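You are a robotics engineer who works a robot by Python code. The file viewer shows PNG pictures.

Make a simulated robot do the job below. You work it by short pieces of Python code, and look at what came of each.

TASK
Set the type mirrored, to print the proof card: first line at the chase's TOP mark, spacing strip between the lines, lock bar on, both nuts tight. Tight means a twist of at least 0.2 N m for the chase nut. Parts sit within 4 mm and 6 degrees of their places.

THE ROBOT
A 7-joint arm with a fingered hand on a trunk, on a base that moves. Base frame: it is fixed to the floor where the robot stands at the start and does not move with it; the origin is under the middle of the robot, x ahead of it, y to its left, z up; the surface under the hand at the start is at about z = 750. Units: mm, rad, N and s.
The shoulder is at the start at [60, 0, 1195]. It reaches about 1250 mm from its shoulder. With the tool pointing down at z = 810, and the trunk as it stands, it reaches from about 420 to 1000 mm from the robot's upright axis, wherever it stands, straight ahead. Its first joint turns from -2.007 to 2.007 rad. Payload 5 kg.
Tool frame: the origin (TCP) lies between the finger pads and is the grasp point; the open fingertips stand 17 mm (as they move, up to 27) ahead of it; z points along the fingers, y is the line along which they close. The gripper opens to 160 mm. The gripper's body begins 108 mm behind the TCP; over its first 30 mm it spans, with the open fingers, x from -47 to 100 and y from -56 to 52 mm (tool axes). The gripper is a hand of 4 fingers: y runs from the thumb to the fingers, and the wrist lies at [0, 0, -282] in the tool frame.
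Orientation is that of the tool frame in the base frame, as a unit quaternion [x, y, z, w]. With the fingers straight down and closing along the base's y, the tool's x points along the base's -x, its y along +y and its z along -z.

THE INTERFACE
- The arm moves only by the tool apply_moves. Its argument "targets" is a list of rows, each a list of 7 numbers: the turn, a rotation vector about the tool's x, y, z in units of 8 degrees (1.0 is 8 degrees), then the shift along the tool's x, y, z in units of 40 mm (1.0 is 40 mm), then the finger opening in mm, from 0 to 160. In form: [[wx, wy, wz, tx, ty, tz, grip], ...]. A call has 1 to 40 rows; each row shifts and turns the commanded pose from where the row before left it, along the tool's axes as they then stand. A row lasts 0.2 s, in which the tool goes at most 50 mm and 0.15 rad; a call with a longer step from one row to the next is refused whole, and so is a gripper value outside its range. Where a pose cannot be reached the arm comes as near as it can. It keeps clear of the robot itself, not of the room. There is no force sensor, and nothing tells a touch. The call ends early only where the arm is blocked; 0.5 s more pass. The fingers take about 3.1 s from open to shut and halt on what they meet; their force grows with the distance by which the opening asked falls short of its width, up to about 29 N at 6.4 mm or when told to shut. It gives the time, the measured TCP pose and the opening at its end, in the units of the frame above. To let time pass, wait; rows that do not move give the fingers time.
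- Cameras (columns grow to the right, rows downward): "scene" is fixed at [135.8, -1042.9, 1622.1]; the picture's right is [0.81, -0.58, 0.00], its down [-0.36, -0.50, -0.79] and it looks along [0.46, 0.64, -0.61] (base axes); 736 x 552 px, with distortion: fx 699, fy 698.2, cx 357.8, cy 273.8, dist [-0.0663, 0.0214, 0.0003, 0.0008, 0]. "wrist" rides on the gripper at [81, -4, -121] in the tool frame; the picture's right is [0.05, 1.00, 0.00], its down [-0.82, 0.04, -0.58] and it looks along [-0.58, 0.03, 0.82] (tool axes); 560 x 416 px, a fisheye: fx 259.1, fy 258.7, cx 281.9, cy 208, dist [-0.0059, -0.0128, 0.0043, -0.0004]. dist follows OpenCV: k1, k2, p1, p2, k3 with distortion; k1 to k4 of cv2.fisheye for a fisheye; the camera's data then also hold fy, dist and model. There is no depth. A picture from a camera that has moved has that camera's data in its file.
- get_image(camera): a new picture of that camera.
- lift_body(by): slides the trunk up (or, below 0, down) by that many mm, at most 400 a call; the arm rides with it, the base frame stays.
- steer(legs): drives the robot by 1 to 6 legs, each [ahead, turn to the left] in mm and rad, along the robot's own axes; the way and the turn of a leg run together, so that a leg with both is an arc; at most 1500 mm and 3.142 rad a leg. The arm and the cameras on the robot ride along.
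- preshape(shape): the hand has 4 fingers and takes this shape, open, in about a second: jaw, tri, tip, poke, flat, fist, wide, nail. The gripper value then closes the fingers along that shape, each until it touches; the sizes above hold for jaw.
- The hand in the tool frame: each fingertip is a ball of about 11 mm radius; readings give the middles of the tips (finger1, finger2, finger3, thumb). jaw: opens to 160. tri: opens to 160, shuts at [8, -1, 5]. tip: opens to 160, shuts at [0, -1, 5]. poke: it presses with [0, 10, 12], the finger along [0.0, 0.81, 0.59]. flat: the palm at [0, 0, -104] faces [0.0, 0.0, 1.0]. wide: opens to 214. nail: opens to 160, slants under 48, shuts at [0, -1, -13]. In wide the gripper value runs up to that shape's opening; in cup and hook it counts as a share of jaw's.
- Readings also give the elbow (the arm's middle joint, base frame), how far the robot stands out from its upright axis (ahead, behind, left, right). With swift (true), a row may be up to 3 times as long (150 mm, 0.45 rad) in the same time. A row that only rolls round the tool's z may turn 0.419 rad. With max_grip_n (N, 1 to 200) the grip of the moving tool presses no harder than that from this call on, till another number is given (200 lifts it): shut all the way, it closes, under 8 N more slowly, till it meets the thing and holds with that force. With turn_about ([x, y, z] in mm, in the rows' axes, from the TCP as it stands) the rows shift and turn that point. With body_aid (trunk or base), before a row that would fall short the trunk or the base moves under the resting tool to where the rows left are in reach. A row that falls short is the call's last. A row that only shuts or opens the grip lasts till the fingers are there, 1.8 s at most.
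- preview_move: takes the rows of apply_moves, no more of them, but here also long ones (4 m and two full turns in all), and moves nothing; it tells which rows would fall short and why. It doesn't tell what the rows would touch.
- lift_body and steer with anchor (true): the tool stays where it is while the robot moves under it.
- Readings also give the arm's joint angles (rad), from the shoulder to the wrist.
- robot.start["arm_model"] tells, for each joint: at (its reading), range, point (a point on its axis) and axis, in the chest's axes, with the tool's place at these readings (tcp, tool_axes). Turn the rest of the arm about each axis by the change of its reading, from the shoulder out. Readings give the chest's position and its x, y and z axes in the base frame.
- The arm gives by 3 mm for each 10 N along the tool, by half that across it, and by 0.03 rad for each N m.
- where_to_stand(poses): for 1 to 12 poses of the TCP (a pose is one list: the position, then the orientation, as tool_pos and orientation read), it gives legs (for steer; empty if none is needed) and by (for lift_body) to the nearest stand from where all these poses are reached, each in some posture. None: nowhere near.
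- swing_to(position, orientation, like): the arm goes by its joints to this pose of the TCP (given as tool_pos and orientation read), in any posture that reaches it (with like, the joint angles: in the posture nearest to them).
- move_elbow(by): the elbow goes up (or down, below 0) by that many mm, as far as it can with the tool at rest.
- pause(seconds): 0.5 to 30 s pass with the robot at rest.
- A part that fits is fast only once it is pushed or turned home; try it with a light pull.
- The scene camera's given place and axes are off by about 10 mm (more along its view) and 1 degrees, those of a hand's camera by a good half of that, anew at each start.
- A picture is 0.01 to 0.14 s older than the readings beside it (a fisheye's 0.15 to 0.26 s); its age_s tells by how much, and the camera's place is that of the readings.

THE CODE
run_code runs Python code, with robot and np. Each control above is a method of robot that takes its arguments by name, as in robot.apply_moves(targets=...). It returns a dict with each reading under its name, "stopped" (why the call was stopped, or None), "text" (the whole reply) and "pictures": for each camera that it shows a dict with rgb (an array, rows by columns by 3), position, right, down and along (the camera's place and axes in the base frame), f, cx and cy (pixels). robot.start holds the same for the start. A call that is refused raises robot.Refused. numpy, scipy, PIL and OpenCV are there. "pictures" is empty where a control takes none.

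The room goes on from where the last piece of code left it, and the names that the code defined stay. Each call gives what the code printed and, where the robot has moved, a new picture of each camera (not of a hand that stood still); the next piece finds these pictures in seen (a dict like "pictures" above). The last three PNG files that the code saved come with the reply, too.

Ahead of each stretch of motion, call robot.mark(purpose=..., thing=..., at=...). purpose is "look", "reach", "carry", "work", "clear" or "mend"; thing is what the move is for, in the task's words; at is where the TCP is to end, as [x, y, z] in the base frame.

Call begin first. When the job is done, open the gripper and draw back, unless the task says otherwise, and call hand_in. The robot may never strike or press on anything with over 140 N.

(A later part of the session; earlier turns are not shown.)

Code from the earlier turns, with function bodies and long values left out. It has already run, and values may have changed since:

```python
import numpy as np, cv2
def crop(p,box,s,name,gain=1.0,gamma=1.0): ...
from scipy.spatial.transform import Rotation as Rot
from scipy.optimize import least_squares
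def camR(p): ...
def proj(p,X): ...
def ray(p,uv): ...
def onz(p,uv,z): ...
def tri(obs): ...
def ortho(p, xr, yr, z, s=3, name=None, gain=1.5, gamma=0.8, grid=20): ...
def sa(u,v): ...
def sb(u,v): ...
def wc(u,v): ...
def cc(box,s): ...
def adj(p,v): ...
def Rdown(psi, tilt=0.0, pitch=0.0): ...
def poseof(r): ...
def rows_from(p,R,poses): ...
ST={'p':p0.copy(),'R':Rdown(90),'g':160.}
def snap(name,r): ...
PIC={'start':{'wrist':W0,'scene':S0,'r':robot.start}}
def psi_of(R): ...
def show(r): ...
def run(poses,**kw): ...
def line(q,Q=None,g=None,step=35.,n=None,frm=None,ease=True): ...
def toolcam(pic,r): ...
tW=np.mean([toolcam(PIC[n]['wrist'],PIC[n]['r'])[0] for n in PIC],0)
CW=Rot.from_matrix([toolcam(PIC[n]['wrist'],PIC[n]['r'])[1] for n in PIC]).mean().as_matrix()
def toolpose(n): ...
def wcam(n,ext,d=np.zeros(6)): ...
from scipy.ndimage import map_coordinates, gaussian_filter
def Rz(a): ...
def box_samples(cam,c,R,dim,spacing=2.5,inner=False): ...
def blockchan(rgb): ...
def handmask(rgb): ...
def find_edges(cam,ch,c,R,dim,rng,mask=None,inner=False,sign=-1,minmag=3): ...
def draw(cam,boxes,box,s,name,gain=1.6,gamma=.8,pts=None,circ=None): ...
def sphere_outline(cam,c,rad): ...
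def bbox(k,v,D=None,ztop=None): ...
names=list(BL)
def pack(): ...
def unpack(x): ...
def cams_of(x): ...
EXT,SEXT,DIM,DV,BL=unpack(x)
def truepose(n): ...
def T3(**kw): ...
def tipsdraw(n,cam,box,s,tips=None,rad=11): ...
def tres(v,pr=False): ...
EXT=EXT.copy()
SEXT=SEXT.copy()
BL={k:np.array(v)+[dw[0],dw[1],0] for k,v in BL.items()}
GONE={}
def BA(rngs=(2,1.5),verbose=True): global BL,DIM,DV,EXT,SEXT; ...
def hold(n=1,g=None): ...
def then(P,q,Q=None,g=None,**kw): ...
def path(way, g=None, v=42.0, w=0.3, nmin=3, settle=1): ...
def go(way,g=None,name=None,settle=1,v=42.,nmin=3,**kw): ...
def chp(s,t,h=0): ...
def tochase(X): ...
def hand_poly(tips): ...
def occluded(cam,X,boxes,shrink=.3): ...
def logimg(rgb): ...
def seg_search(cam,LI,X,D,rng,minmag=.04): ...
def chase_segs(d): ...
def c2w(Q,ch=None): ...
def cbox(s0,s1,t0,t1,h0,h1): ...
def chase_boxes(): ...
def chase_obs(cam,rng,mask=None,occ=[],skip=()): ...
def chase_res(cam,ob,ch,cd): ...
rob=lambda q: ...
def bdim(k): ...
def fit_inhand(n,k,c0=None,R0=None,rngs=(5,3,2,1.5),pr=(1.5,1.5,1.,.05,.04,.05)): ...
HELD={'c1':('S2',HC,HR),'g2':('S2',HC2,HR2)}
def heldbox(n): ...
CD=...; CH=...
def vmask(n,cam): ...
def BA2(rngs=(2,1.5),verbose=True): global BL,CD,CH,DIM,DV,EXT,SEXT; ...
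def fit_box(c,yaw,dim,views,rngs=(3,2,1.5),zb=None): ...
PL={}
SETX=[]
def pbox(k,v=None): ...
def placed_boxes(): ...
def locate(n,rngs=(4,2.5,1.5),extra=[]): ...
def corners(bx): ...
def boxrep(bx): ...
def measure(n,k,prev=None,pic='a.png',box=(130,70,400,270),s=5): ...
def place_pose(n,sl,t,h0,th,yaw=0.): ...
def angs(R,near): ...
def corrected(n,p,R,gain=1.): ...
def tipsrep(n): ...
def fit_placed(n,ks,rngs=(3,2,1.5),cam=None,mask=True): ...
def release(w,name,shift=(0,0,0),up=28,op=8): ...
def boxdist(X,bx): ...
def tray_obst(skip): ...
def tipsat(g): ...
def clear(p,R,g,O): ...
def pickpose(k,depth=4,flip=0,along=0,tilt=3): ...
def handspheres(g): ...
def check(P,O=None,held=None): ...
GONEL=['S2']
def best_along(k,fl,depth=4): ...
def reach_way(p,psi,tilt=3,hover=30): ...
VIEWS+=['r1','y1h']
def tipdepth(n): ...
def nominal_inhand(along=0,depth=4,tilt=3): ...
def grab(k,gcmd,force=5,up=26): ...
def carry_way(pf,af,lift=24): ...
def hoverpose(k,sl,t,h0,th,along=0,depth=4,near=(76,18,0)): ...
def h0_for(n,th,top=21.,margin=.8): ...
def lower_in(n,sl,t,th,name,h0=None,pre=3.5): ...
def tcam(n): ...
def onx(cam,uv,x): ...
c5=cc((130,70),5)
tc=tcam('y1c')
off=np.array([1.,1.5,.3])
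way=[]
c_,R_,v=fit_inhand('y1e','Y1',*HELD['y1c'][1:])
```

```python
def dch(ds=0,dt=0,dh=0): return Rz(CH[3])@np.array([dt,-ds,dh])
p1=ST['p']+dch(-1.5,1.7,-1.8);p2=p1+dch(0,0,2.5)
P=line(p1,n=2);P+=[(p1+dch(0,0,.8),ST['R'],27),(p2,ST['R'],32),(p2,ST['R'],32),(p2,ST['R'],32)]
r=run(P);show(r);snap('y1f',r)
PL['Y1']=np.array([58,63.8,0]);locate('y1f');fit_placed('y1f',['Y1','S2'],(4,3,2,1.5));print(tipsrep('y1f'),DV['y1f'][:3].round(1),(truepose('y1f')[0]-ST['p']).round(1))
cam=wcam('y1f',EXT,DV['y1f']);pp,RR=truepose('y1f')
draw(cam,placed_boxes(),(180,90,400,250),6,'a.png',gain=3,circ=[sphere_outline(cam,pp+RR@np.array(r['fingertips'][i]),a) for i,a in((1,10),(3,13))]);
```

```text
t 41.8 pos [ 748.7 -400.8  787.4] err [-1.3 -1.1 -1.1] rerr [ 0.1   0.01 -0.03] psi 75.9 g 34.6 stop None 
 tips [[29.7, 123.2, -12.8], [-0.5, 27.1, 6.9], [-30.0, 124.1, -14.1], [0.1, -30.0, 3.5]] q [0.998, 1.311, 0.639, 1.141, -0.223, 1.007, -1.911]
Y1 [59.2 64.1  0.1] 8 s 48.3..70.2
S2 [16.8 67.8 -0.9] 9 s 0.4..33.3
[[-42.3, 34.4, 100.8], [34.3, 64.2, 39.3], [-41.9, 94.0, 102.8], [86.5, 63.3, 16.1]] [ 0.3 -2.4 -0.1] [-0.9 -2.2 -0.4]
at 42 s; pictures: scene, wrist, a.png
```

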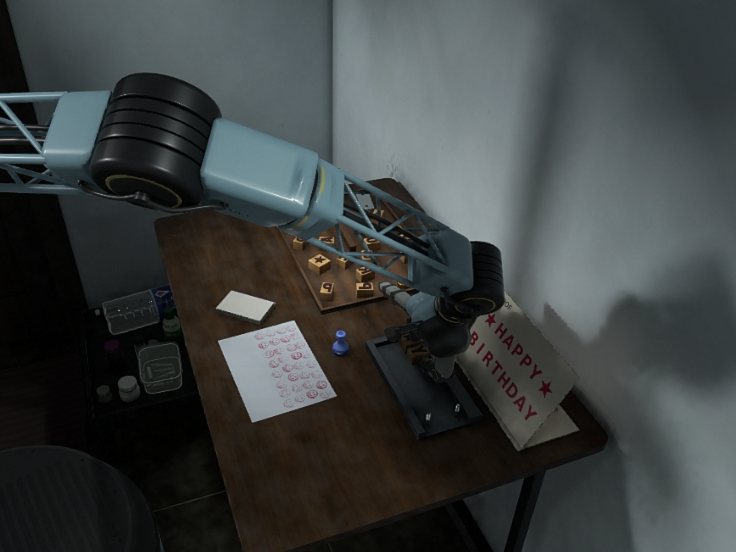

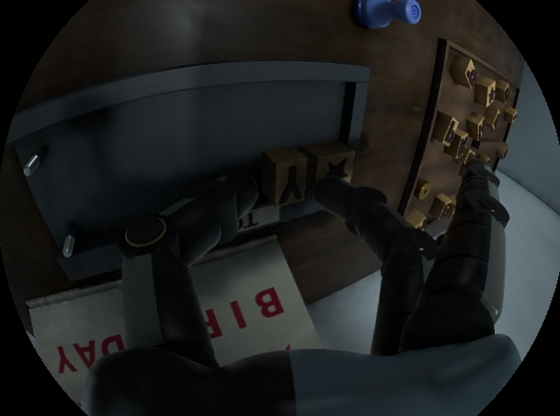

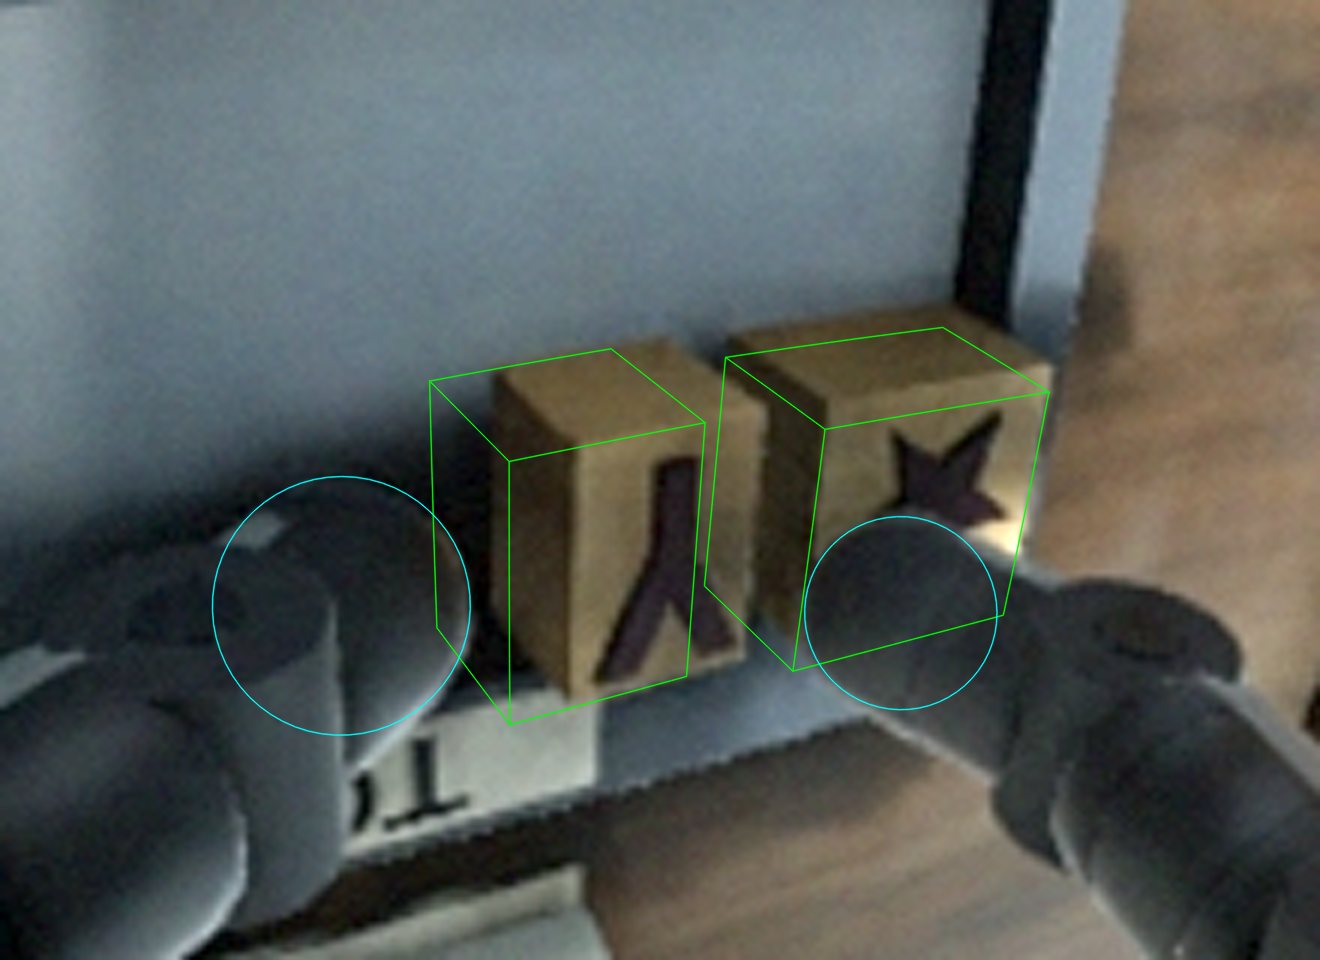

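```python
from scipy.optimize import minimize
TPL={}
def glyphchan(rgb):
    f=gaussian_filter(rgb.astype(np.float32),(.5,.5,0));return np.log(f[...,1]+4)
def facegrid(k,step=.5,m=1.2):
    d=bdim(k);a=np.arange(-d[0]/2+m,d[0]/2-m+.01,step);b=np.arange(-d[1]/2+m,d[1]/2-m+.01,step);a-=a.mean();b-=b.mean()
    A,B=np.meshgrid(a,b,indexing='ij');return np.stack([A,B,np.full_like(A,d[2]/2)],-1)
def sampleface(cam,ch,k,c,R):
    uv=proj(cam,c+facegrid(k)@R.T);return map_coordinates(ch,[uv[...,1],uv[...,0]],order=1,mode='nearest'),uv
def hp(im,w):
    return (im-gaussian_filter(im*w,7)/(gaussian_filter(w,7)+1e-6))*w
def make_tpl(k,n):
    cam=wcam(n,EXT,DV.get(n,np.zeros(6)));c,R,d=heldbox(n)[0];im,_=sampleface(cam,glyphchan(cam['rgb']),k,c,R);TPL[k]=im
def match(cam,k,posef,v0,span,mask=None,occ=[]):
    ch=glyphchan(cam['rgb']);T=TPL[k];G=facegrid(k)
    c,R=posef(v0);oc=occluded(cam,(c+G@R.T).reshape(-1,3),occ,-.5).reshape(T.shape) if occ else np.zeros(T.shape,bool)
    def sc(v):
        im,uv=sampleface(cam,ch,k,*posef(v));w=(~oc).astype(float)
        if mask is not None: w=w*(1-map_coordinates(mask.astype(np.float32),[uv[...,1],uv[...,0]],order=1,mode='nearest'))
        a=hp(im,w);b=hp(T,w);return (a*b).sum()/np.sqrt((a*a).sum()*(b*b).sum()+1e-9)*min(1,w.mean()/.15),w.mean()
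    cand=[np.array(v0,float)+np.r_[ds,dt,np.zeros(len(v0)-2)] for ds in np.arange(-span[0],span[0]+.1,1.5) for dt in np.arange(-span[1],span[1]+.1,1.5)]
    v=max(cand,key=lambda v:sc(v)[0]);o_=minimize(lambda v:-sc(v)[0],v,method='Nelder-Mead',options=dict(initial_simplex=np.vstack([v,v+np.eye(len(v))*.8]),xatol=.03,fatol=1e-4))
    return o_.x,*sc(o_.x)
def fit_placed(n,ks,span=(9,3),cam=None,update=True):
    scene=cam is not None;cam=cam or wcam(n,EXT,DV[n]);m=None if scene else cv2.erode(hand_poly(PIC[n]['r']['fingertips']),np.ones((3,3)))
    for k in ks:
        v,s_,w=match(cam,k,lambda v:pbox(k,v)[:2],PL[k],span,m,[] if scene else heldbox(n));d=bdim(k)
        good=s_>.7 and w>.2
        if good and update: PL[k]=v
        print('  %s s %.1f..%.1f t %.1f yaw %.1f  ncc %.2f seen %.2f%s'%(k,v[0]-d[1]/2,v[0]+d[1]/2,v[1],v[2],s_,w,'' if good else ' (poor)'))
c_,R_,v=fit_inhand('g2','S2');HELD['g2']=('S2',c_,R_);make_tpl('S2','g2');make_tpl('Y1','y1c')
PL['S2']=np.array([18,64.4,0]);PL['Y1']=np.array([53,64,0])
for n in('r1','y1c','y1d','y1e'): print(n);fit_placed(n,['S2'],update=False)
fit_placed('y1f',['Y1','S2'])
draw(cam,placed_boxes(),(180,90,400,250),6,'a.png',gain=3);
```

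```text
r1
  S2 s 4.1..37.0 t 64.5 yaw -0.2  ncc 0.95 seen 1.00
y1c
  S2 s 3.6..36.4 t 64.7 yaw 0.3  ncc 0.88 seen 0.37
y1d
  S2 s 2.8..35.6 t 64.8 yaw 0.4  ncc 0.89 seen 0.39
y1e
  S2 s 2.2..35.1 t 64.8 yaw 1.3  ncc 0.90 seen 0.50
  Y1 s 40.6..62.4 t 63.9 yaw 0.8  ncc 0.91 seen 1.00
  S2 s -0.4..32.4 t 65.0 yaw 0.3  ncc 0.92 seen 0.51
at 42 s; pictures: a.png
```

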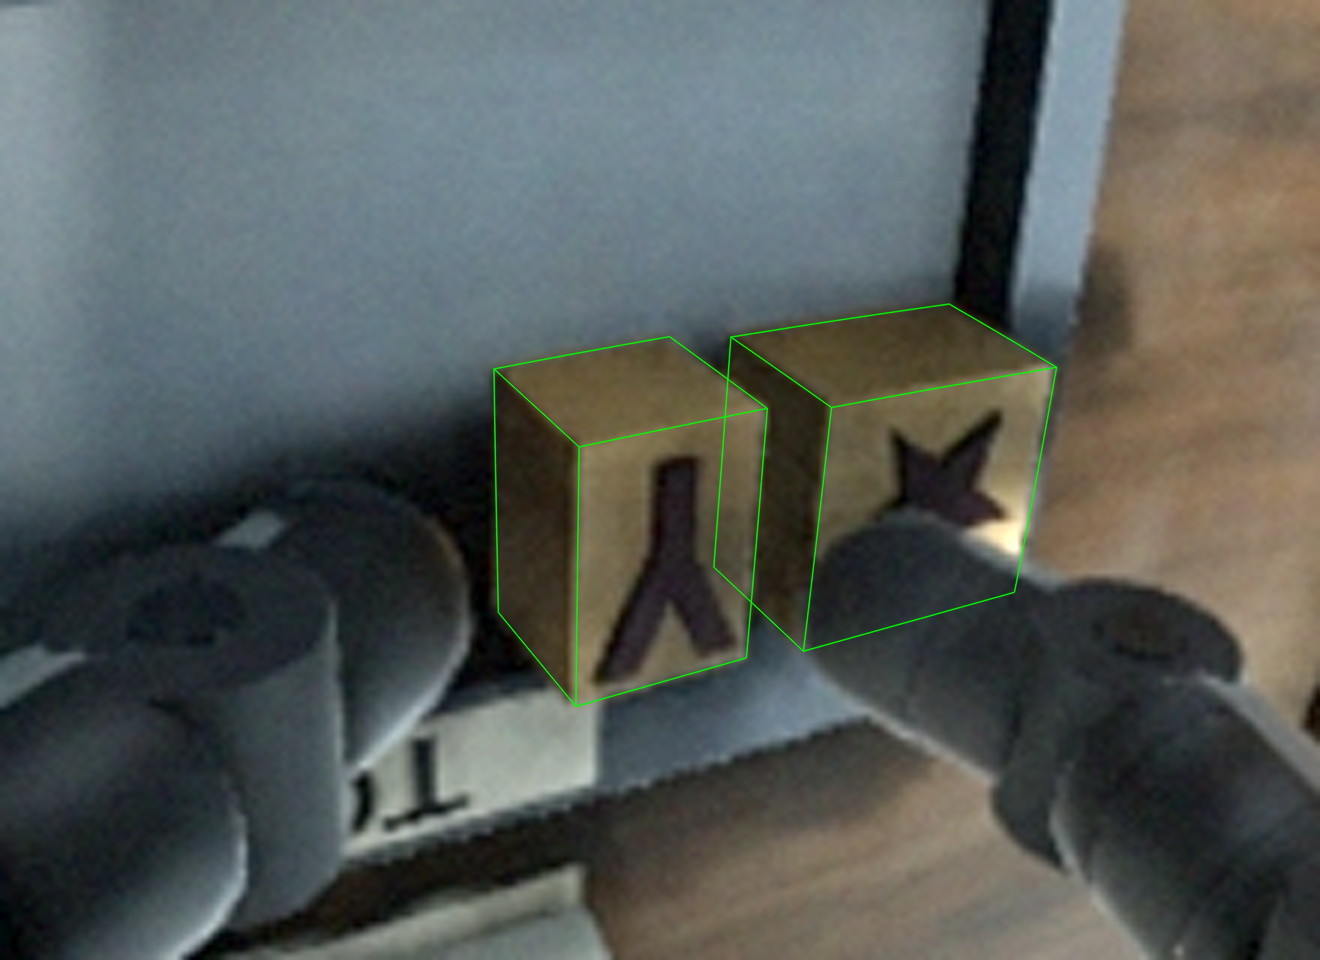

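```python
def hfit(k,views,v0):
    d=bdim(k);T=TPL[k];pre=[]
    for n,c in views:
        cam=wcam(n,EXT,DV[n]) if c=='w' else adj(PIC[n]['scene'],SEXT)
        m=cv2.erode(hand_poly(PIC[n]['r']['fingertips']),np.ones((3,3))).astype(np.float32) if c=='w' else None
        pre.append((cam,glyphchan(cam['rgb']),m))
    def sc(v,each=False):
        o_=[]
        for cam,ch,m in pre:
            im,uv=sampleface(cam,ch,k,c2w([v[0],v[1],d[2]/2+v[3]]),Rz(CH[3]+v[2]));w=np.ones_like(im) if m is None else 1-map_coordinates(m,[uv[...,1],uv[...,0]],order=1)
            a=hp(im,w);b=hp(T,w);o_.append((a*b).sum()/np.sqrt((a*a).sum()*(b*b).sum()))
        return np.round(o_,3) if each else -sum(o_)
    v=np.array(v0,float);o_=minimize(sc,v,method='Nelder-Mead',options=dict(initial_simplex=np.vstack([v,v+np.eye(4)]),xatol=.03,fatol=1e-5));return o_.x.round(2),sc(o_.x,True)
print(hfit('S2',[('r1','w'),('y1h','s')],[20,64,0,0]))
print(hfit('S2',[('r1','w'),('y1c','w')],[20,64,0,0]))
print(hfit('S2',[('r1','w'),('y1c','w'),('y1e','w'),('y1h','s')],[20,64,0,0]))
sc_=adj(PIC['y1h']['scene'],SEXT)
draw(sc_,[pbox('S2',[20.5,64.5,0])]+chase_boxes()[:3],(375,315,445,375),16,'a.png',gain=2.5);
for n in('y1c','y1e','y1f'):
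    ob=locate(n);cam=wcam(n,EXT,DV[n]);e=chase_res(cam,ob,CH,CD);print(n,{int(j):(int((ob[0]==j).sum()),round(float(np.median(e[ob[0]==j])),2)) for j in np.unique(ob[0])})
draw(cam,chase_boxes(),(0,50,400,300),4,'b.png',gain=3,pts=ob[2]);
```

```text
(array([20.72, 63.99, -0.31,  1.03]), array([0.943, 0.844], dtype=float32))
(array([20.75, 63.98, -0.15,  1.1 ]), array([0.943, 0.886], dtype=float32))
(array([20.88, 63.57, -0.02,  1.74]), array([0.94 , 0.876, 0.857, 0.819], dtype=float32))
y1c {0: (52, 0.06), 1: (53, -0.18), 2: (21, 0.01), 3: (12, -0.09), 4: (12, -0.1), 5: (20, 0.08), 6: (1, 0.31), 7: (5, -0.18), 8: (12, 0.24), 10: (20, 0.03)}
y1e {0: (49, 0.01), 1: (51, -0.11), 2: (16, 0.03), 3: (12, -0.19), 4: (11, -0.02), 5: (20, 0.19), 7: (5, -0.14), 8: (12, 0.3), 10: (19, 0.14)}
y1f {0: (51, 0.09), 1: (50, -0.23), 2: (16, -0.02), 3: (12, -0.17), 4: (13, -0.2), 5: (26, 0.13), 7: (5, -0.16), 8: (12, 0.42), 10: (18, 0.15)}
at 42 s; pictures: a.png, b.png
```

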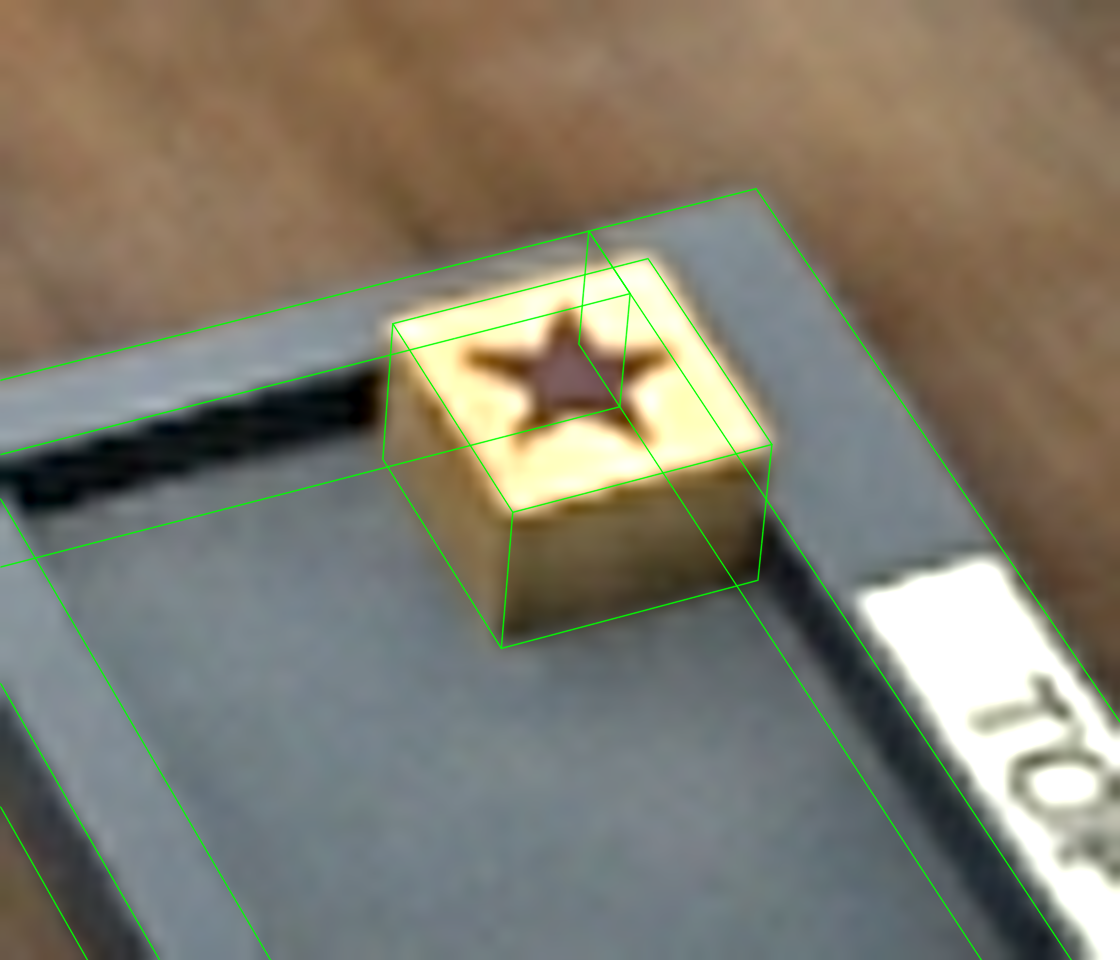

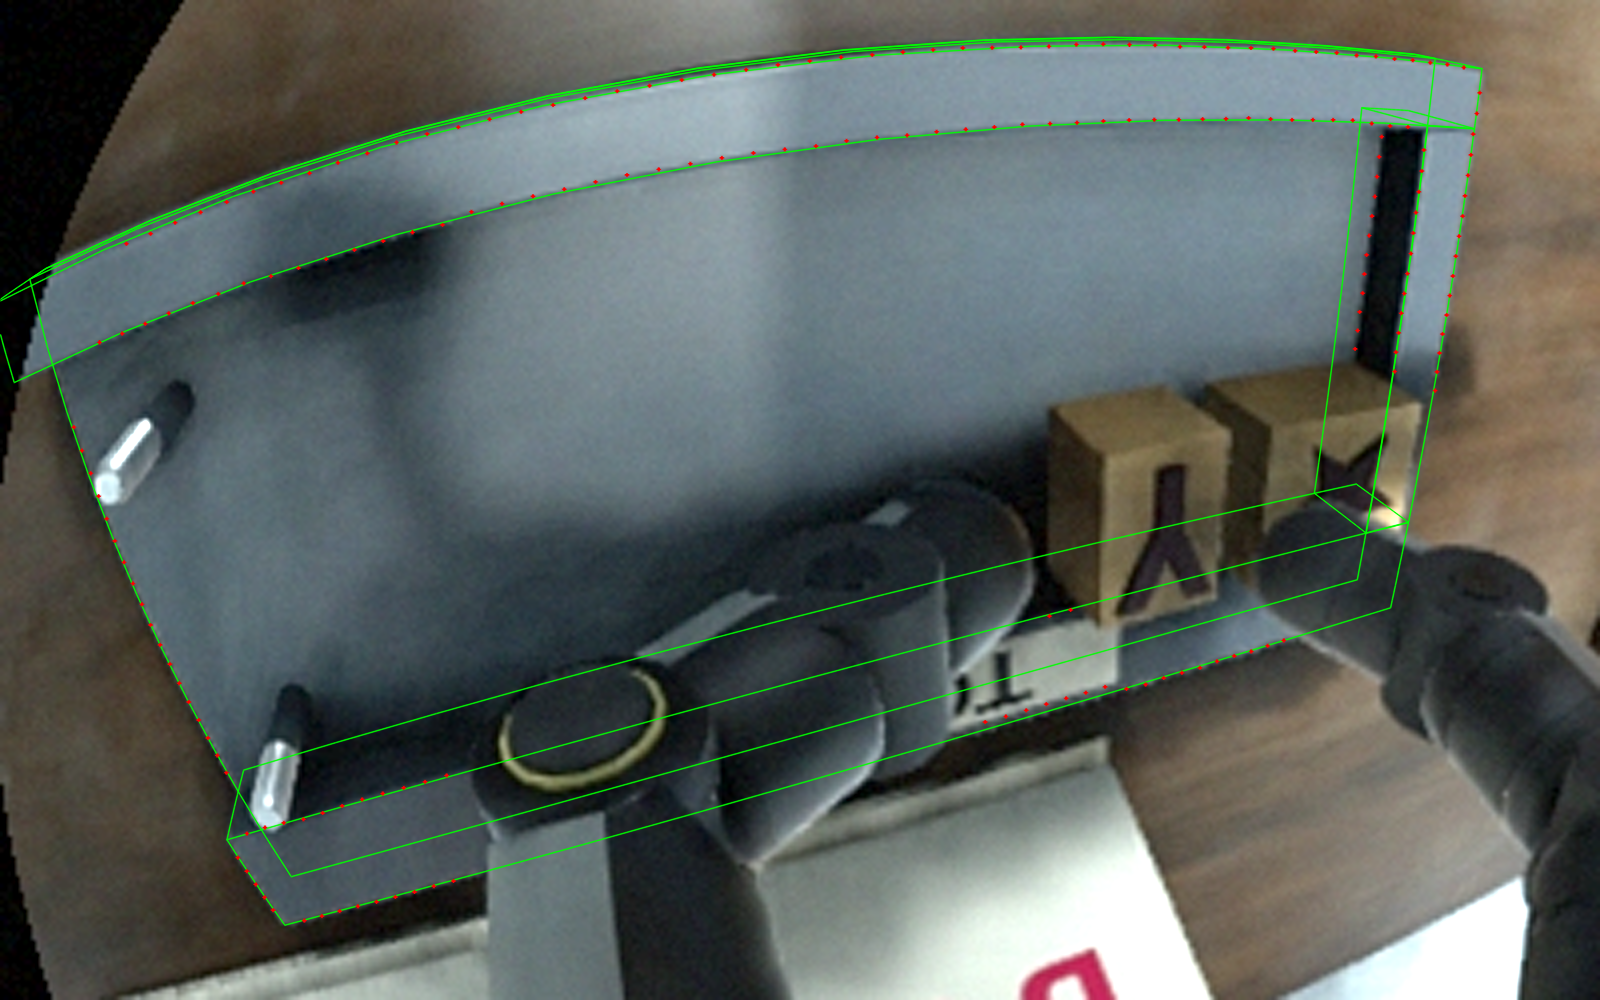

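```python
DH=1.0
def pbox(k,v=None):
    v=PL[k] if v is None else v;d=bdim(k);return c2w([v[0],v[1],d[2]/2+DH]),Rz(CH[3]+v[2]),d
robot.mark(purpose='work',thing='Y type block',at=(ST['p']+dch(-20)).tolist())
th=np.array(tipsrep('y1f')[3]);d=np.array([55+12.7-1.2,64.3,17.2])-th;print(d)
P=line(ST['p']+dch(*d),n=6);r=run(P+[P[-1]]);show(r);snap('y1p',r)
PL['Y1']=np.array([44,64,0]);locate('y1p');fit_placed('y1p',['Y1','S2'],(4,3));print(tipsrep('y1p'),DV['y1p'][:3].round(1),(truepose('y1p')[0]-ST['p']).round(1))
cam=wcam('y1p',EXT,DV['y1p']);pp,RR=truepose('y1p')
draw(cam,placed_boxes(),(180,90,400,250),6,'a.png',gain=3,circ=[sphere_outline(cam,pp+RR@np.array(r['fingertips'][i]),a) for i,a in((1,10),(3,13))]);
```

```text
[-20.    1.    1.1]
t 43.3 pos [ 754.6 -380.9  789.8] err [-1.2 -0.4  0.2] rerr [-0.1   0.18 -0.12] psi 75.8 g 32.9 stop None 
 tips [[29.3, 123.9, -15.3], [-0.5, 27.1, 6.9], [-29.9, 123.0, -13.6], [0.0, -30.3, 5.0]] q [0.984, 1.297, 0.639, 1.175, -0.222, 0.979, -1.888]
  Y1 s 33.4..55.2 t 62.6 yaw 0.5  ncc 0.92 seen 1.00
  S2 s 0.4..33.2 t 63.8 yaw 0.1  ncc 0.87 seen 0.83
[[-61.0, 35.4, 104.0], [15.2, 64.9, 40.3], [-60.4, 94.7, 102.5], [67.2, 64.1, 15.8]] [-0.4 -2.4 -0.5] [-1.4 -3.1 -0.4]
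at 43 s; pictures: scene, wrist, a.png
```

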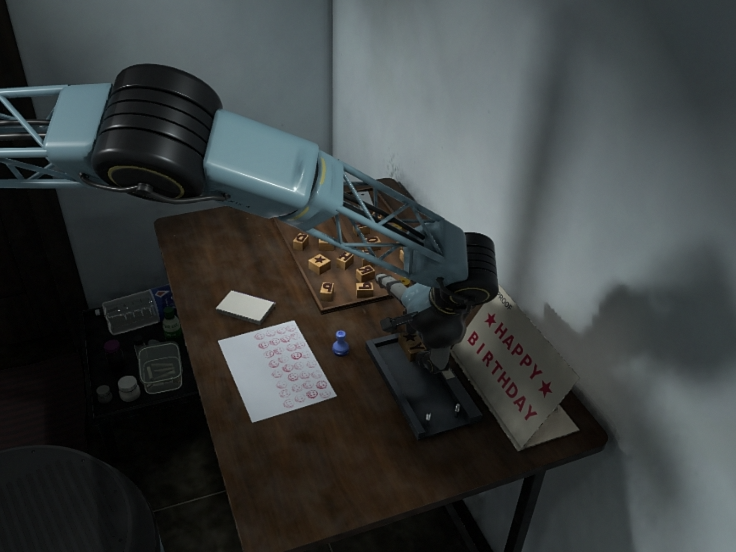

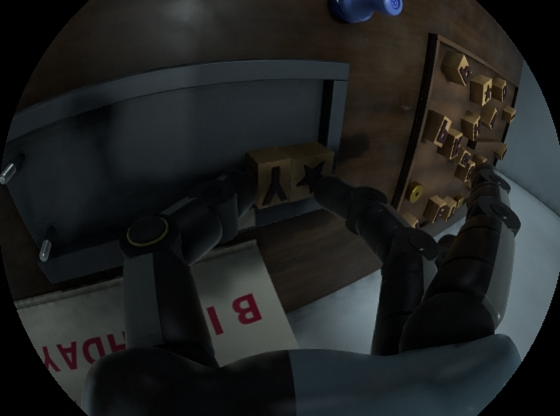

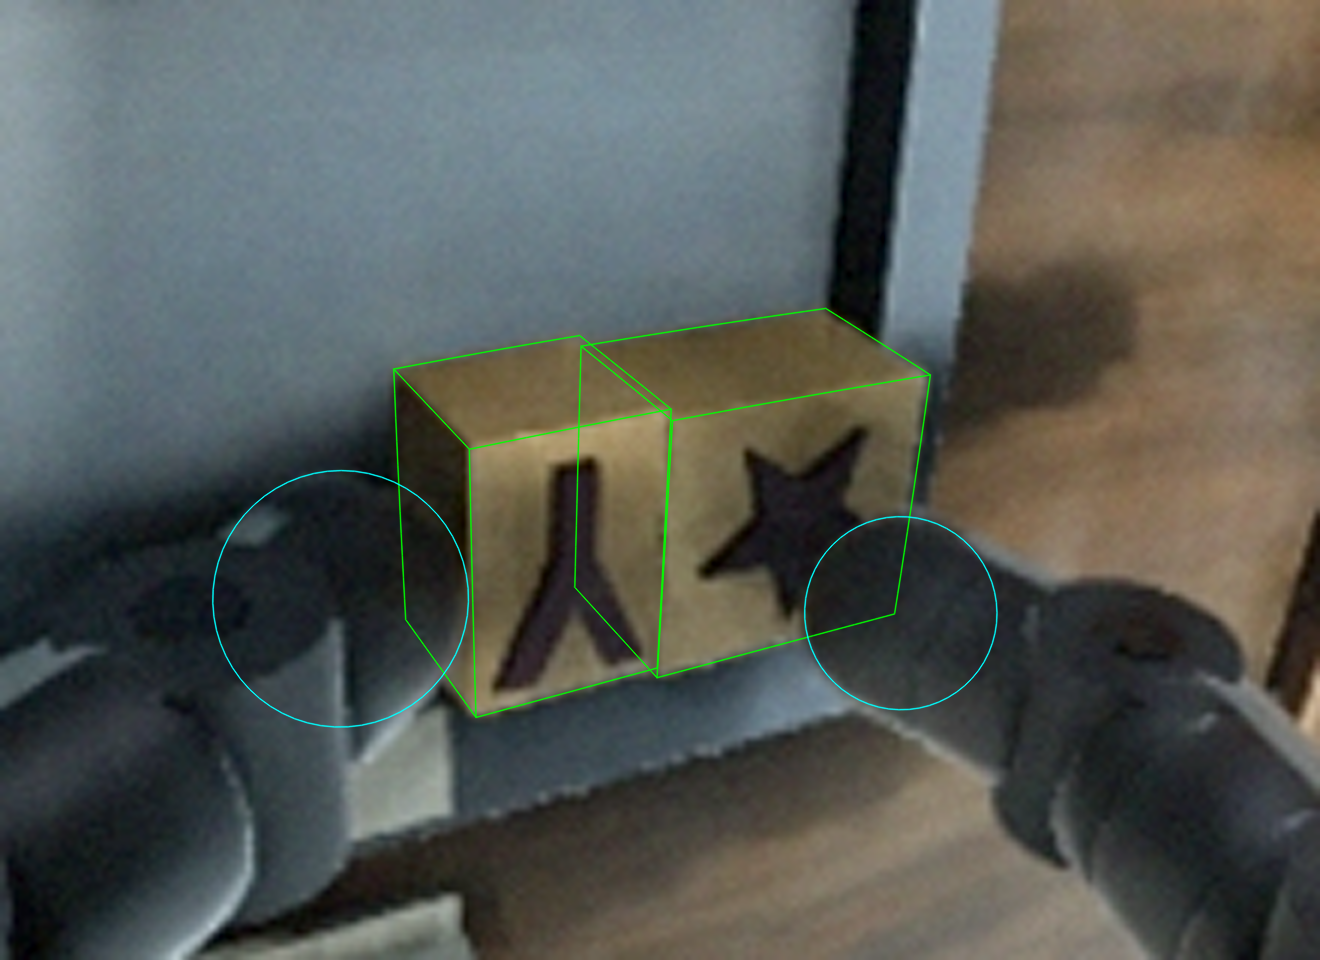

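```python
pp,RR=truepose('y1d');X,e=tri([(wcam('y1d',EXT,DV['y1d']),np.array([156.5,232.])),(adj(PIC['y1d']['scene'],SEXT),cc((375,290),11)(600,772))]);print(RR.T@(X-pp),e)
for L in(14,16,18): print(onx(tc,np.array([157.5,232.]),L).round(1),onx(tc,np.array([[139.,236.],[176,228]]),L).round(1))
def hand_geo(g):
    # chains of spheres in the tool frame for opening g (thumb, middle finger), nails included
    yt=-g/2-12.2;yf=g/2+9.6
    def chain(pts,rs):
        o_=[]
        for a,b_,r0,r1 in zip(pts,pts[1:],rs,rs[1:]):
            for u in np.linspace(0,1,7): o_.append((np.array(a)*(1-u)+np.array(b_)*u,r0*(1-u)+r1*u))
        return o_
    T=chain([(0,yt,4),(0,yt-10.5,-17.5),(0,yt*.55-47,-42),(0,-42,-100)],[13,14,16,15])
    F=chain([(0,yf,6.2),(0,yf+18.6,-13.7),(0,yf*.55+53,-40),(0,45,-100)],[10,11,13,13])
    def nail(c,al,sg,r_):
        ax=np.array([0,-sg*np.sin(al),np.cos(al)]);do=np.array([0,sg*np.cos(al),np.sin(al)])
        return [(np.array(c)+ax*(r_-1)*u+do*(r_-1)+[x,0,0],1.) for u in(.5,1) for x in(-4,0,4)]
    return T+nail((0,yt,4),np.radians(26),-1,13),F+nail((0,yf,6.2),np.radians(43),1,10.8)
def studs(): return [cbox(192.7,198.7,t-3,t+3,0,30) for t in(14.3,66.3)]
def fine(P,O,held=0):
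    best={}
    for p,R,g in P:
        for nm,G in zip('TF',hand_geo(max(g,held))):
            X=p+np.array([a for a,_ in G])@R.T;a=np.array([a for _,a in G])
            for k,b in O.items(): best[nm+':'+k]=min(best.get(nm+':'+k,1e9),(boxdist(X,b)-a).min())
    return {k:round(v,1) for k,v in sorted(best.items(),key=lambda kv:kv[1])[:5]}
def chase_obst():
    O=dict(zip(('bot','left','top','floor'),chase_boxes()));O.update(zip(('studB','studT'),studs()));O.update({k:pbox(k) for k in PL});O.update({'x%d'%i:b for i,b in enumerate(SETX)});return O
sv=dict(PL);PL.pop('Y1');PL['S2']=np.array([20.5,64,0])
for n in('y1c','y1d','y1e'): print(n,fine([(*truepose(n),20)],chase_obst()))
PL.pop('S2');print('c3',fine([(*truepose('c3'),31)],chase_obst()));PL.update(sv)
for k,sn in(('P',55),('P',77),('A',99),('H',121),('S',143)):
    for th,h0 in((25,7.5),(20,10.4),(15,12.8),(10,15.5),(0,21)):
        p,a=hoverpose(k,sn+1.5,64,h0,th);O={q:b for q,b in chase_obst().items() if q not in PL};O['nb']=cbox(0,sn,48,80,0,22)
        print(k,sn,th,fine([(p,Rdown(*a),bdim(k)[1]-2),(p,Rdown(*a),bdim(k)[1]+8)],O))
```

```text
[ 13.22559181 -57.20542302 -50.87613148] [array([-0.6, -1.7]), array([ 0.3, -0.3])]
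[[ 14.  -55.4 -52.7]] [[ 14.  -63.3 -56.1]
 [ 14.  -47.8 -49.5]]
[[ 16.  -54.  -54.9]] [[ 16.  -61.6 -58.2]
 [ 16.  -46.6 -51.7]]
[[ 18.  -52.6 -57.1]] [[ 18.  -59.9 -60.3]
 [ 18.  -45.4 -54. ]]
y1c {'F:S2': np.float64(0.7), 'T:floor': np.float64(7.8), 'T:top': np.float64(11.0), 'F:top': np.float64(18.6), 'F:floor': np.float64(22.7)}
y1d {'F:S2': np.float64(0.0), 'T:floor': np.float64(7.7), 'T:top': np.float64(9.7), 'F:top': np.float64(16.6), 'F:floor': np.float64(22.0)}
y1e {'T:floor': np.float64(0.1), 'F:S2': np.float64(0.2), 'T:top': np.float64(6.9), 'F:top': np.float64(17.5), 'F:floor': np.float64(22.1)}
c3 {'F:left': np.float64(-2.2), 'T:floor': np.float64(-0.4), 'T:top': np.float64(3.3), 'F:floor': np.float64(9.8), 'F:top': np.float64(10.0)}
P 55 25 {'T:floor': np.float64(-2.5), 'F:nb': np.float64(0.2), 'T:top': np.float64(4.0), 'F:top': np.float64(15.9), 'F:floor': np.float64(22.2)}
P 55 20 {'F:nb': np.float64(0.7), 'T:floor': np.float64(2.1), 'T:top': np.float64(5.5), 'F:top': np.float64(16.3), 'F:floor': np.float64(22.7)}
P 55 15 {'F:nb': np.float64(0.6), 'T:floor': np.float64(6.3), 'T:top': np.float64(7.7), 'F:top': np.float64(16.2), 'F:floor': np.float64(22.6)}
P 55 10 {'F:nb': np.float64(0.7), 'T:top': np.float64(10.6), 'T:floor': np.float64(10.9), 'F:top': np.float64(16.3), 'F:floor': np.float64(22.7)}
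P 55 0 {'F:nb': np.float64(0.9), 'T:top': np.float64(14.6), 'F:top': np.float64(16.4), 'T:floor': np.float64(20.1), 'F:floor': np.float64(22.9)}
P 77 25 {'T:floor': np.float64(-2.5), 'F:nb': np.float64(0.2), 'T:top': np.float64(4.0), 'T:studT': np.float64(6.0), 'F:top': np.float64(15.9)}
P 77 20 {'F:nb': np.float64(0.7), 'T:floor': np.float64(2.1), 'T:top': np.float64(5.5), 'T:studT': np.float64(13.1), 'F:top': np.float64(16.3)}
P 77 15 {'F:nb': np.float64(0.6), 'T:floor': np.float64(6.3), 'T:top': np.float64(7.7), 'F:top': np.float64(16.2), 'T:studT': np.float64(21.1)}
P 77 10 {'F:nb': np.float64(0.7), 'T:top': np.float64(10.6), 'T:floor': np.float64(10.9), 'F:top': np.float64(16.3), 'F:floor': np.float64(22.7)}
P 77 0 {'F:nb': np.float64(0.9), 'T:top': np.float64(14.6), 'F:top': np.float64(16.4), 'T:floor': np.float64(20.1), 'F:floor': np.float64(22.9)}
A 99 25 {'T:studT': np.float64(-7.2), 'T:floor': np.float64(-2.5), 'F:nb': np.float64(0.2), 'T:top': np.float64(4.0), 'F:top': np.float64(15.9)}
A 99 20 {'F:nb': np.float64(0.7), 'T:studT': np.float64(1.8), 'T:floor': np.float64(2.1), 'T:top': np.float64(5.5), 'F:top': np.float64(16.3)}
A 99 15 {'F:nb': np.float64(0.6), 'T:floor': np.float64(6.3), 'T:top': np.float64(7.7), 'T:studT': np.float64(10.3), 'F:top': np.float64(16.2)}
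A 99 10 {'F:nb': np.float64(0.7), 'T:top': np.float64(10.6), 'T:floor': np.float64(10.9), 'F:top': np.float64(16.3), 'T:studT': np.float64(18.6)}
A 99 0 {'F:nb': np.float64(0.9), 'T:top': np.float64(14.6), 'F:top': np.float64(16.4), 'T:floor': np.float64(20.1), 'F:floor': np.float64(22.9)}
H 121 25 {'T:studT': np.float64(-12.0), 'T:floor': np.float64(-2.5), 'F:nb': np.float64(0.2), 'T:top': np.float64(4.0), 'F:top': np.float64(15.9)}
H 121 20 {'T:studT': np.float64(-5.1), 'F:nb': np.float64(0.7), 'T:floor': np.float64(2.1), 'T:top': np.float64(5.5), 'F:top': np.float64(16.3)}
H 121 15 {'F:nb': np.float64(0.6), 'T:studT': np.float64(1.3), 'T:floor': np.float64(6.3), 'T:top': np.float64(7.7), 'F:top': np.float64(16.2)}
H 121 10 {'F:nb': np.float64(0.7), 'T:studT': np.float64(8.0), 'T:top': np.float64(10.6), 'T:floor': np.float64(10.9), 'F:top': np.float64(16.3)}
H 121 0 {'F:nb': np.float64(0.9), 'T:top': np.float64(14.6), 'F:top': np.float64(16.4), 'T:studT': np.float64(17.8), 'T:floor': np.float64(20.1)}
S 143 25 {'T:studT': np.float64(-13.9), 'T:floor': np.float64(-2.8), 'T:top': np.float64(3.9), 'F:nb': np.float64(5.1), 'F:top': np.float64(19.5)}
S 143 20 {'T:studT': np.float64(-13.9), 'T:floor': np.float64(1.8), 'F:nb': np.float64(4.7), 'T:top': np.float64(5.4), 'F:top': np.float64(19.2)}
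S 143 15 {'T:studT': np.float64(-13.9), 'F:nb': np.float64(3.7), 'T:floor': np.float64(6.0), 'T:top': np.float64(7.6), 'F:top': np.float64(18.4)}
S 143 10 {'T:studT': np.float64(-13.7), 'F:nb': np.float64(2.9), 'T:top': np.float64(10.4), 'T:floor': np.float64(10.6), 'F:top': np.float64(17.8)}
S 143 0 {'T:studT': np.float64(-5.9), 'F:nb': np.float64(1.1), 'T:top': np.float64(14.5), 'F:top': np.float64(16.6), 'T:floor': np.float64(19.8)}
at 43 s; pictures: none, as the robot has not moved
```

```python
def locate_tray(n,rngs=(4,2.5,1.5)):
    DV[n]=np.zeros(6);m=hand_poly(PIC[n]['r']['fingertips']);here=[k for k in names if k not in GONEL];ch=blockchan(PIC[n]['wrist']['rgb'])
    for rng in rngs:
        cam=wcam(n,EXT,DV[n]);Xs=[];UV=[];NN=[]
        for k in here:
            c,Rb,dm=bbox(k,BL[k]);f=find_edges(cam,ch,c,Rb,dm,rng,m)
            if f is None or len(f[0])<4: continue
            X=c+(f[0]*dm)@Rb.T;ok=~occluded(cam,X,[bbox(j,BL[j]) for j in here if j!=k],-1.);Xs.append(X[ok]);UV.append(f[1][ok]);NN.append(f[2][ok])
        Xs,UV,NN=map(np.concatenate,(Xs,UV,NN))
        DV[n]=least_squares(lambda d:np.r_[rob(((proj(wcam(n,EXT,d),Xs)-UV)*NN).sum(1)/.4)*.7,d[:3]/.8,d[3:]/.0025],DV[n],x_scale='jac').x
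    return len(Xs)
CUR={}
def reach(k,fl=0,al=None,depth=4,op=8,dpsi=0,wrap=0,dry=False):
    al=best_along(k,fl) if al is None else al
    p,psi,Q=pickpose(k,depth,fl,al);psi+=dpsi+wrap;g=bdim(k)[1]+op;pc=p+[.7,.3,.3]
    a0=ST['ang'];p0_=ST['p'];top=pc+[0,0,24];up=p0_+dch(3,0,4);up2=p0_+dch(3,-3,28);da=psi-a0[0]
    A=p0_+(top-p0_)*.3;A[2]=830;Bq=p0_+(top-p0_)*.85;Bq[2]=822
    way=[(up,*a0),(up2,a0[0],a0[1]*.85,a0[2]*.8),(A,a0[0]+da*(.14 if da<-70 else .3),a0[1]*.45+1.5),(Bq,a0[0]+da*.92,3),(top,psi,3),(pc,psi,3)]
    P=path(way,g);pv=robot.preview_move(targets=rows_from(ST['p'],ST['R'],P)[:40])['text']
    print(k,'along',al,'psi',round(psi),'rows',len(P),check(P[3:-4],tray_obst(GONEL+[k])),'|',fine(P[-6:],tray_obst(GONEL+[k])),pv[:60].replace('\n',' '))
    if dry or not pv.startswith('every'): print(pv);return
    robot.mark(purpose='reach',thing=('star' if k[0]=='S' else k[0])+' type block',at=p.tolist())
    n=k+'g';r=go(way,g,n);m=locate_tray(n);pt,Rt=truepose(n);c,Rb,d=bbox(k,BL[k])
    if fl: Rb=Rb@Rz(180)
    CUR.update(k=k,fl=fl,al=al,inh=(Rt.T@(c-pt),Rt.T@Rb));HELD['nom']=(k,*CUR['inh']);PIC['nom']=PIC[n]
    print('pts',m,'DV',DV[n][:3].round(1),'true-want',(pt-p).round(1),'tips in block',tipdepth('nom'))
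    cam=wcam(n,EXT,DV[n]);draw(cam,[bbox(j,BL[j]) for j in names if j not in GONEL],(180,100,400,270),5,'a.png',gain=2.2,circ=[sphere_outline(cam,pt+Rt@np.array(r['fingertips'][i]),a) for i,a in((1,10),(3,13))])
    TPL[k]=sampleface(cam,glyphchan(cam['rgb']),k,c,Rb)[0]
reach('P2')
```

```text
P2 along 0 psi 138 rows 14 {'P1': 37, 'stamp': 68, 'R': 74, 'S1': 79, 'card': 88} | {'T:P1': np.float64(11.3), 'T:R': np.float64(42.3), 'F:P1': np.float64(53.7), 'F:S1': np.float64(53.9), 'T:S1': np.float64(71.2)} every row is in reach fingertips at the last pose, as now be
t 46.6 pos [ 717.9 -153.2  777. ] err [1.4 0.6 0.6] rerr [-0.05  0.14  0.23] psi 138.2 g 29.7 stop None 
 tips [[29.8, 124.0, -14.7], [0.3, 24.0, 4.9], [-30.1, 125.3, -15.4], [0.3, -28.4, 3.6]] q [0.62, 1.051, 0.529, 1.691, -0.749, 0.665, -2.094]
pts 218 DV [ 1.  -0.3  0.5] true-want [ 2.1 -0.7  1.8] tips in block [[0.4, 21.3, -0.9], [0.7, -31.1, -2.6]]
at 47 s; pictures: scene, wrist, a.png
```

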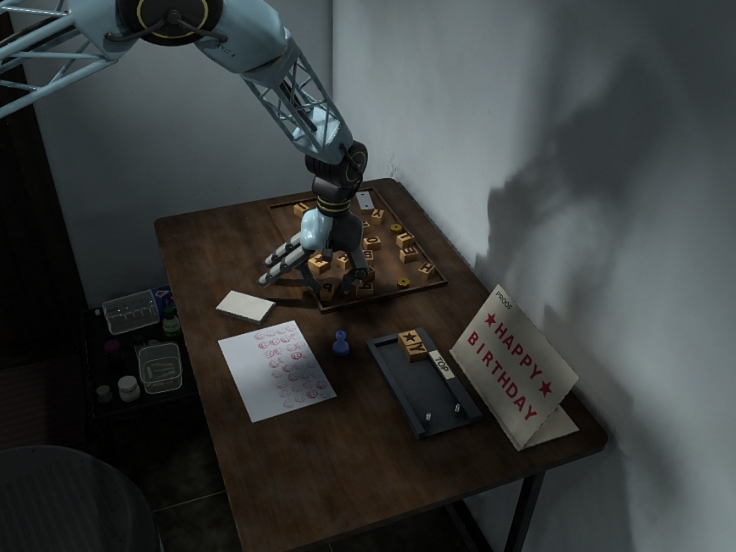

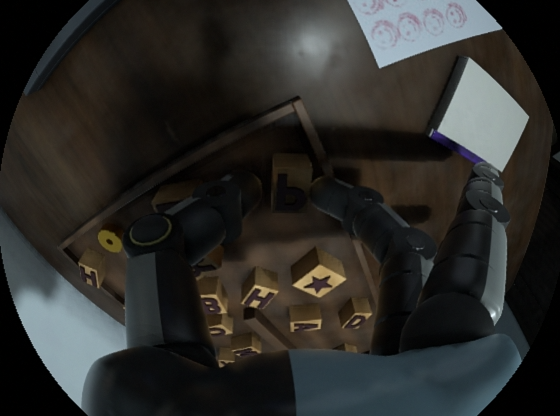

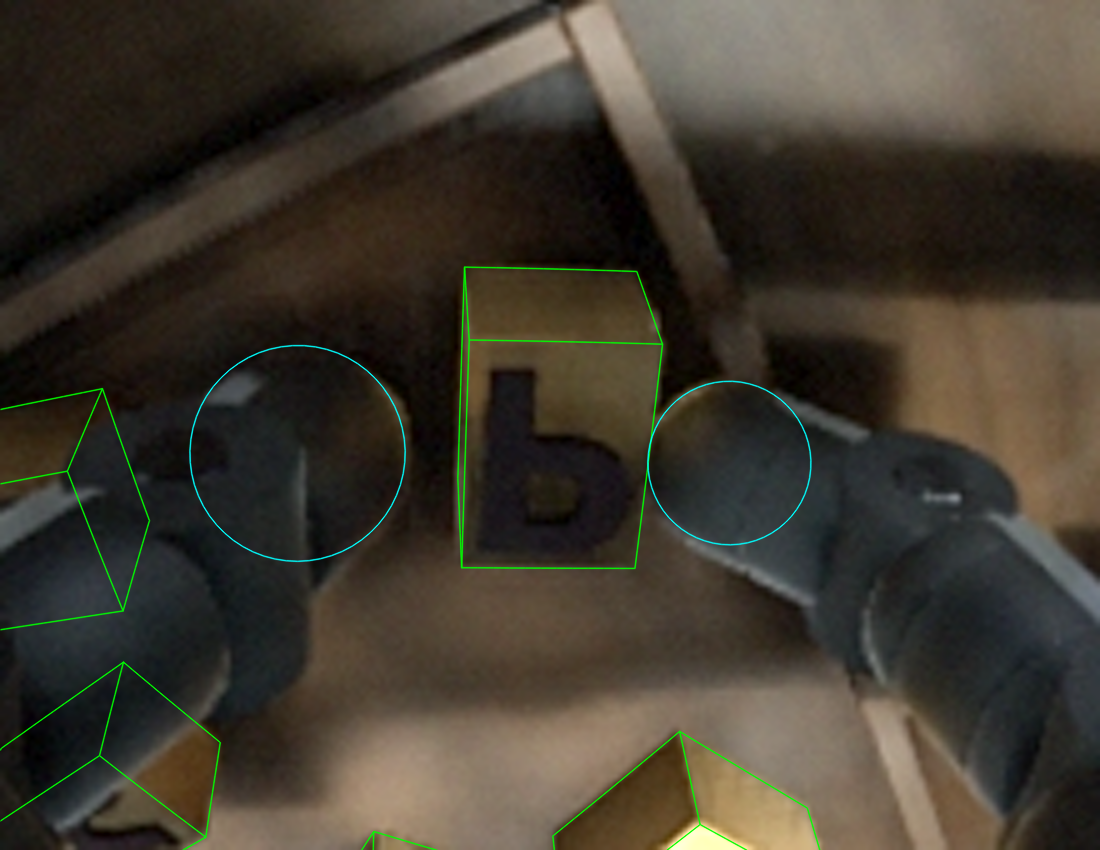

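```python
PIN=np.array([0,-.3,5.])
def slotleft(row): 
    v=[PL[k][0]+bdim(k)[1]/2 for k in PL if (PL[k][1]>40)==(row==1)];return max(v) if v else 0.
def take(sl,t,h0,th,depth=4,force=5,near=None,corr=True):
    k,fl,al=CUR['k'],CUR['fl'],CUR['al'];n=k+'g';p,psi,Q=pickpose(k,depth,fl,al);pt,Rt=truepose(n);e=p-pt;w=bdim(k)[1]
    P=line(ST['p']+e,n=2) if corr and np.linalg.norm(e)>.9 else []
    r=run(P+[(P[-1][0] if P else ST['p'],ST['R'],w-4)],max_grip_n=force);print('grip',r['grip_width'],r['fingertips'][1::2])
    GONEL.append(k);GONE[k]=len(VIEWS)
    pf,af=hoverpose(k,sl,t,h0,th,al,depth,near or (76,th+3,0));pf=pf+[1.,2.,.6]
    way=carry_way(pf,af);P=path(way);print('rows',len(P),check(P[3:-4],dict(tray_obst(GONEL),**{j:pbox(j) for j in PL}),22),fine(P[-6:],chase_obst(),w-2))
    pv=robot.preview_move(targets=rows_from(ST['p'],ST['R'],P)[:40])['text']
    if not pv.startswith('every'): print(pv);return
    robot.mark(purpose='carry',thing=('star' if k[0]=='S' else k[0])+' type block',at=(pf-[0,0,4]).tolist())
    n=k+'c';r=go(way,None,n);inhand(n,k,nominal_inhand(al,depth));CUR['last']=n
def inhand(n,k,init,pic='a.png'):
    c_,R_,v=fit_inhand(n,k,*init,pr=(1.2,1.2,.6,.04,.025,.05),rngs=(4,3,2,1.5));HELD[n]=(k,c_,R_)
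    ob=locate(n);print(n,'dev',v[:3].round(1),np.degrees(v[3:]).round(1),'DV',DV[n][:3].round(1),'true-cmd',(truepose(n)[0]-ST['p']).round(1),'tips',tipdepth(n))
    print('  ',boxrep(heldbox(n)[0]));print('  ',fine([(*truepose(n),bdim(k)[1]-2)],chase_obst()))
    draw(wcam(n,EXT,DV[n]),heldbox(n)+placed_boxes(),(180,90,420,260),5,pic,gain=3,pts=ob[2])
take(slotleft(1)+3,63.5,14.5,20)
```

```text
grip 22.4 [[0.5, 18.4, 4.5], [-0.3, -23.8, 3.5]]
rows 13 {'Y1': 28, 'S2': 29, 'stamp': 58, 'P1': 59, 'card': 82} {'F:Y1': np.float64(5.9), 'T:floor': np.float64(9.3), 'T:top': np.float64(9.6), 'F:S2': np.float64(14.9), 'F:top': np.float64(20.1)}
t 51.2 pos [ 745.1 -414.9  794. ] err [-1.6 -1.  -0.7] rerr [-0.1   0.06  0.33] psi 76.5 g 21.1 stop None 
 tips [[29.9, 107.7, -2.0], [0.8, 19.6, 6.1], [-30.4, 107.7, -2.2], [-0.1, -23.6, 4.5]] q [0.96, 1.265, 0.574, 1.154, -0.232, 0.991, -1.901]
P2c dev [ 1.5 -0.5 -0.7] [-0.1 -0.7  0. ] DV [-0.5 -0.9 -0.7] true-cmd [-0.8 -2.   0.8] tips [[0.8, 20.5, -4.7], [1.7, -22.7, -5.3]]
   centre [72.8 62.2 29.8] yaw -0.0 pitch -0.5 roll 19.8 | s 59.0..79.5 t 46.3..78.2 low 16.1
   {'F:Y1': np.float64(6.5), 'T:floor': np.float64(10.1), 'T:top': np.float64(10.3), 'F:S2': np.float64(17.1), 'F:top': np.float64(20.9)}
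at 51 s; pictures: scene, wrist, a.png
```

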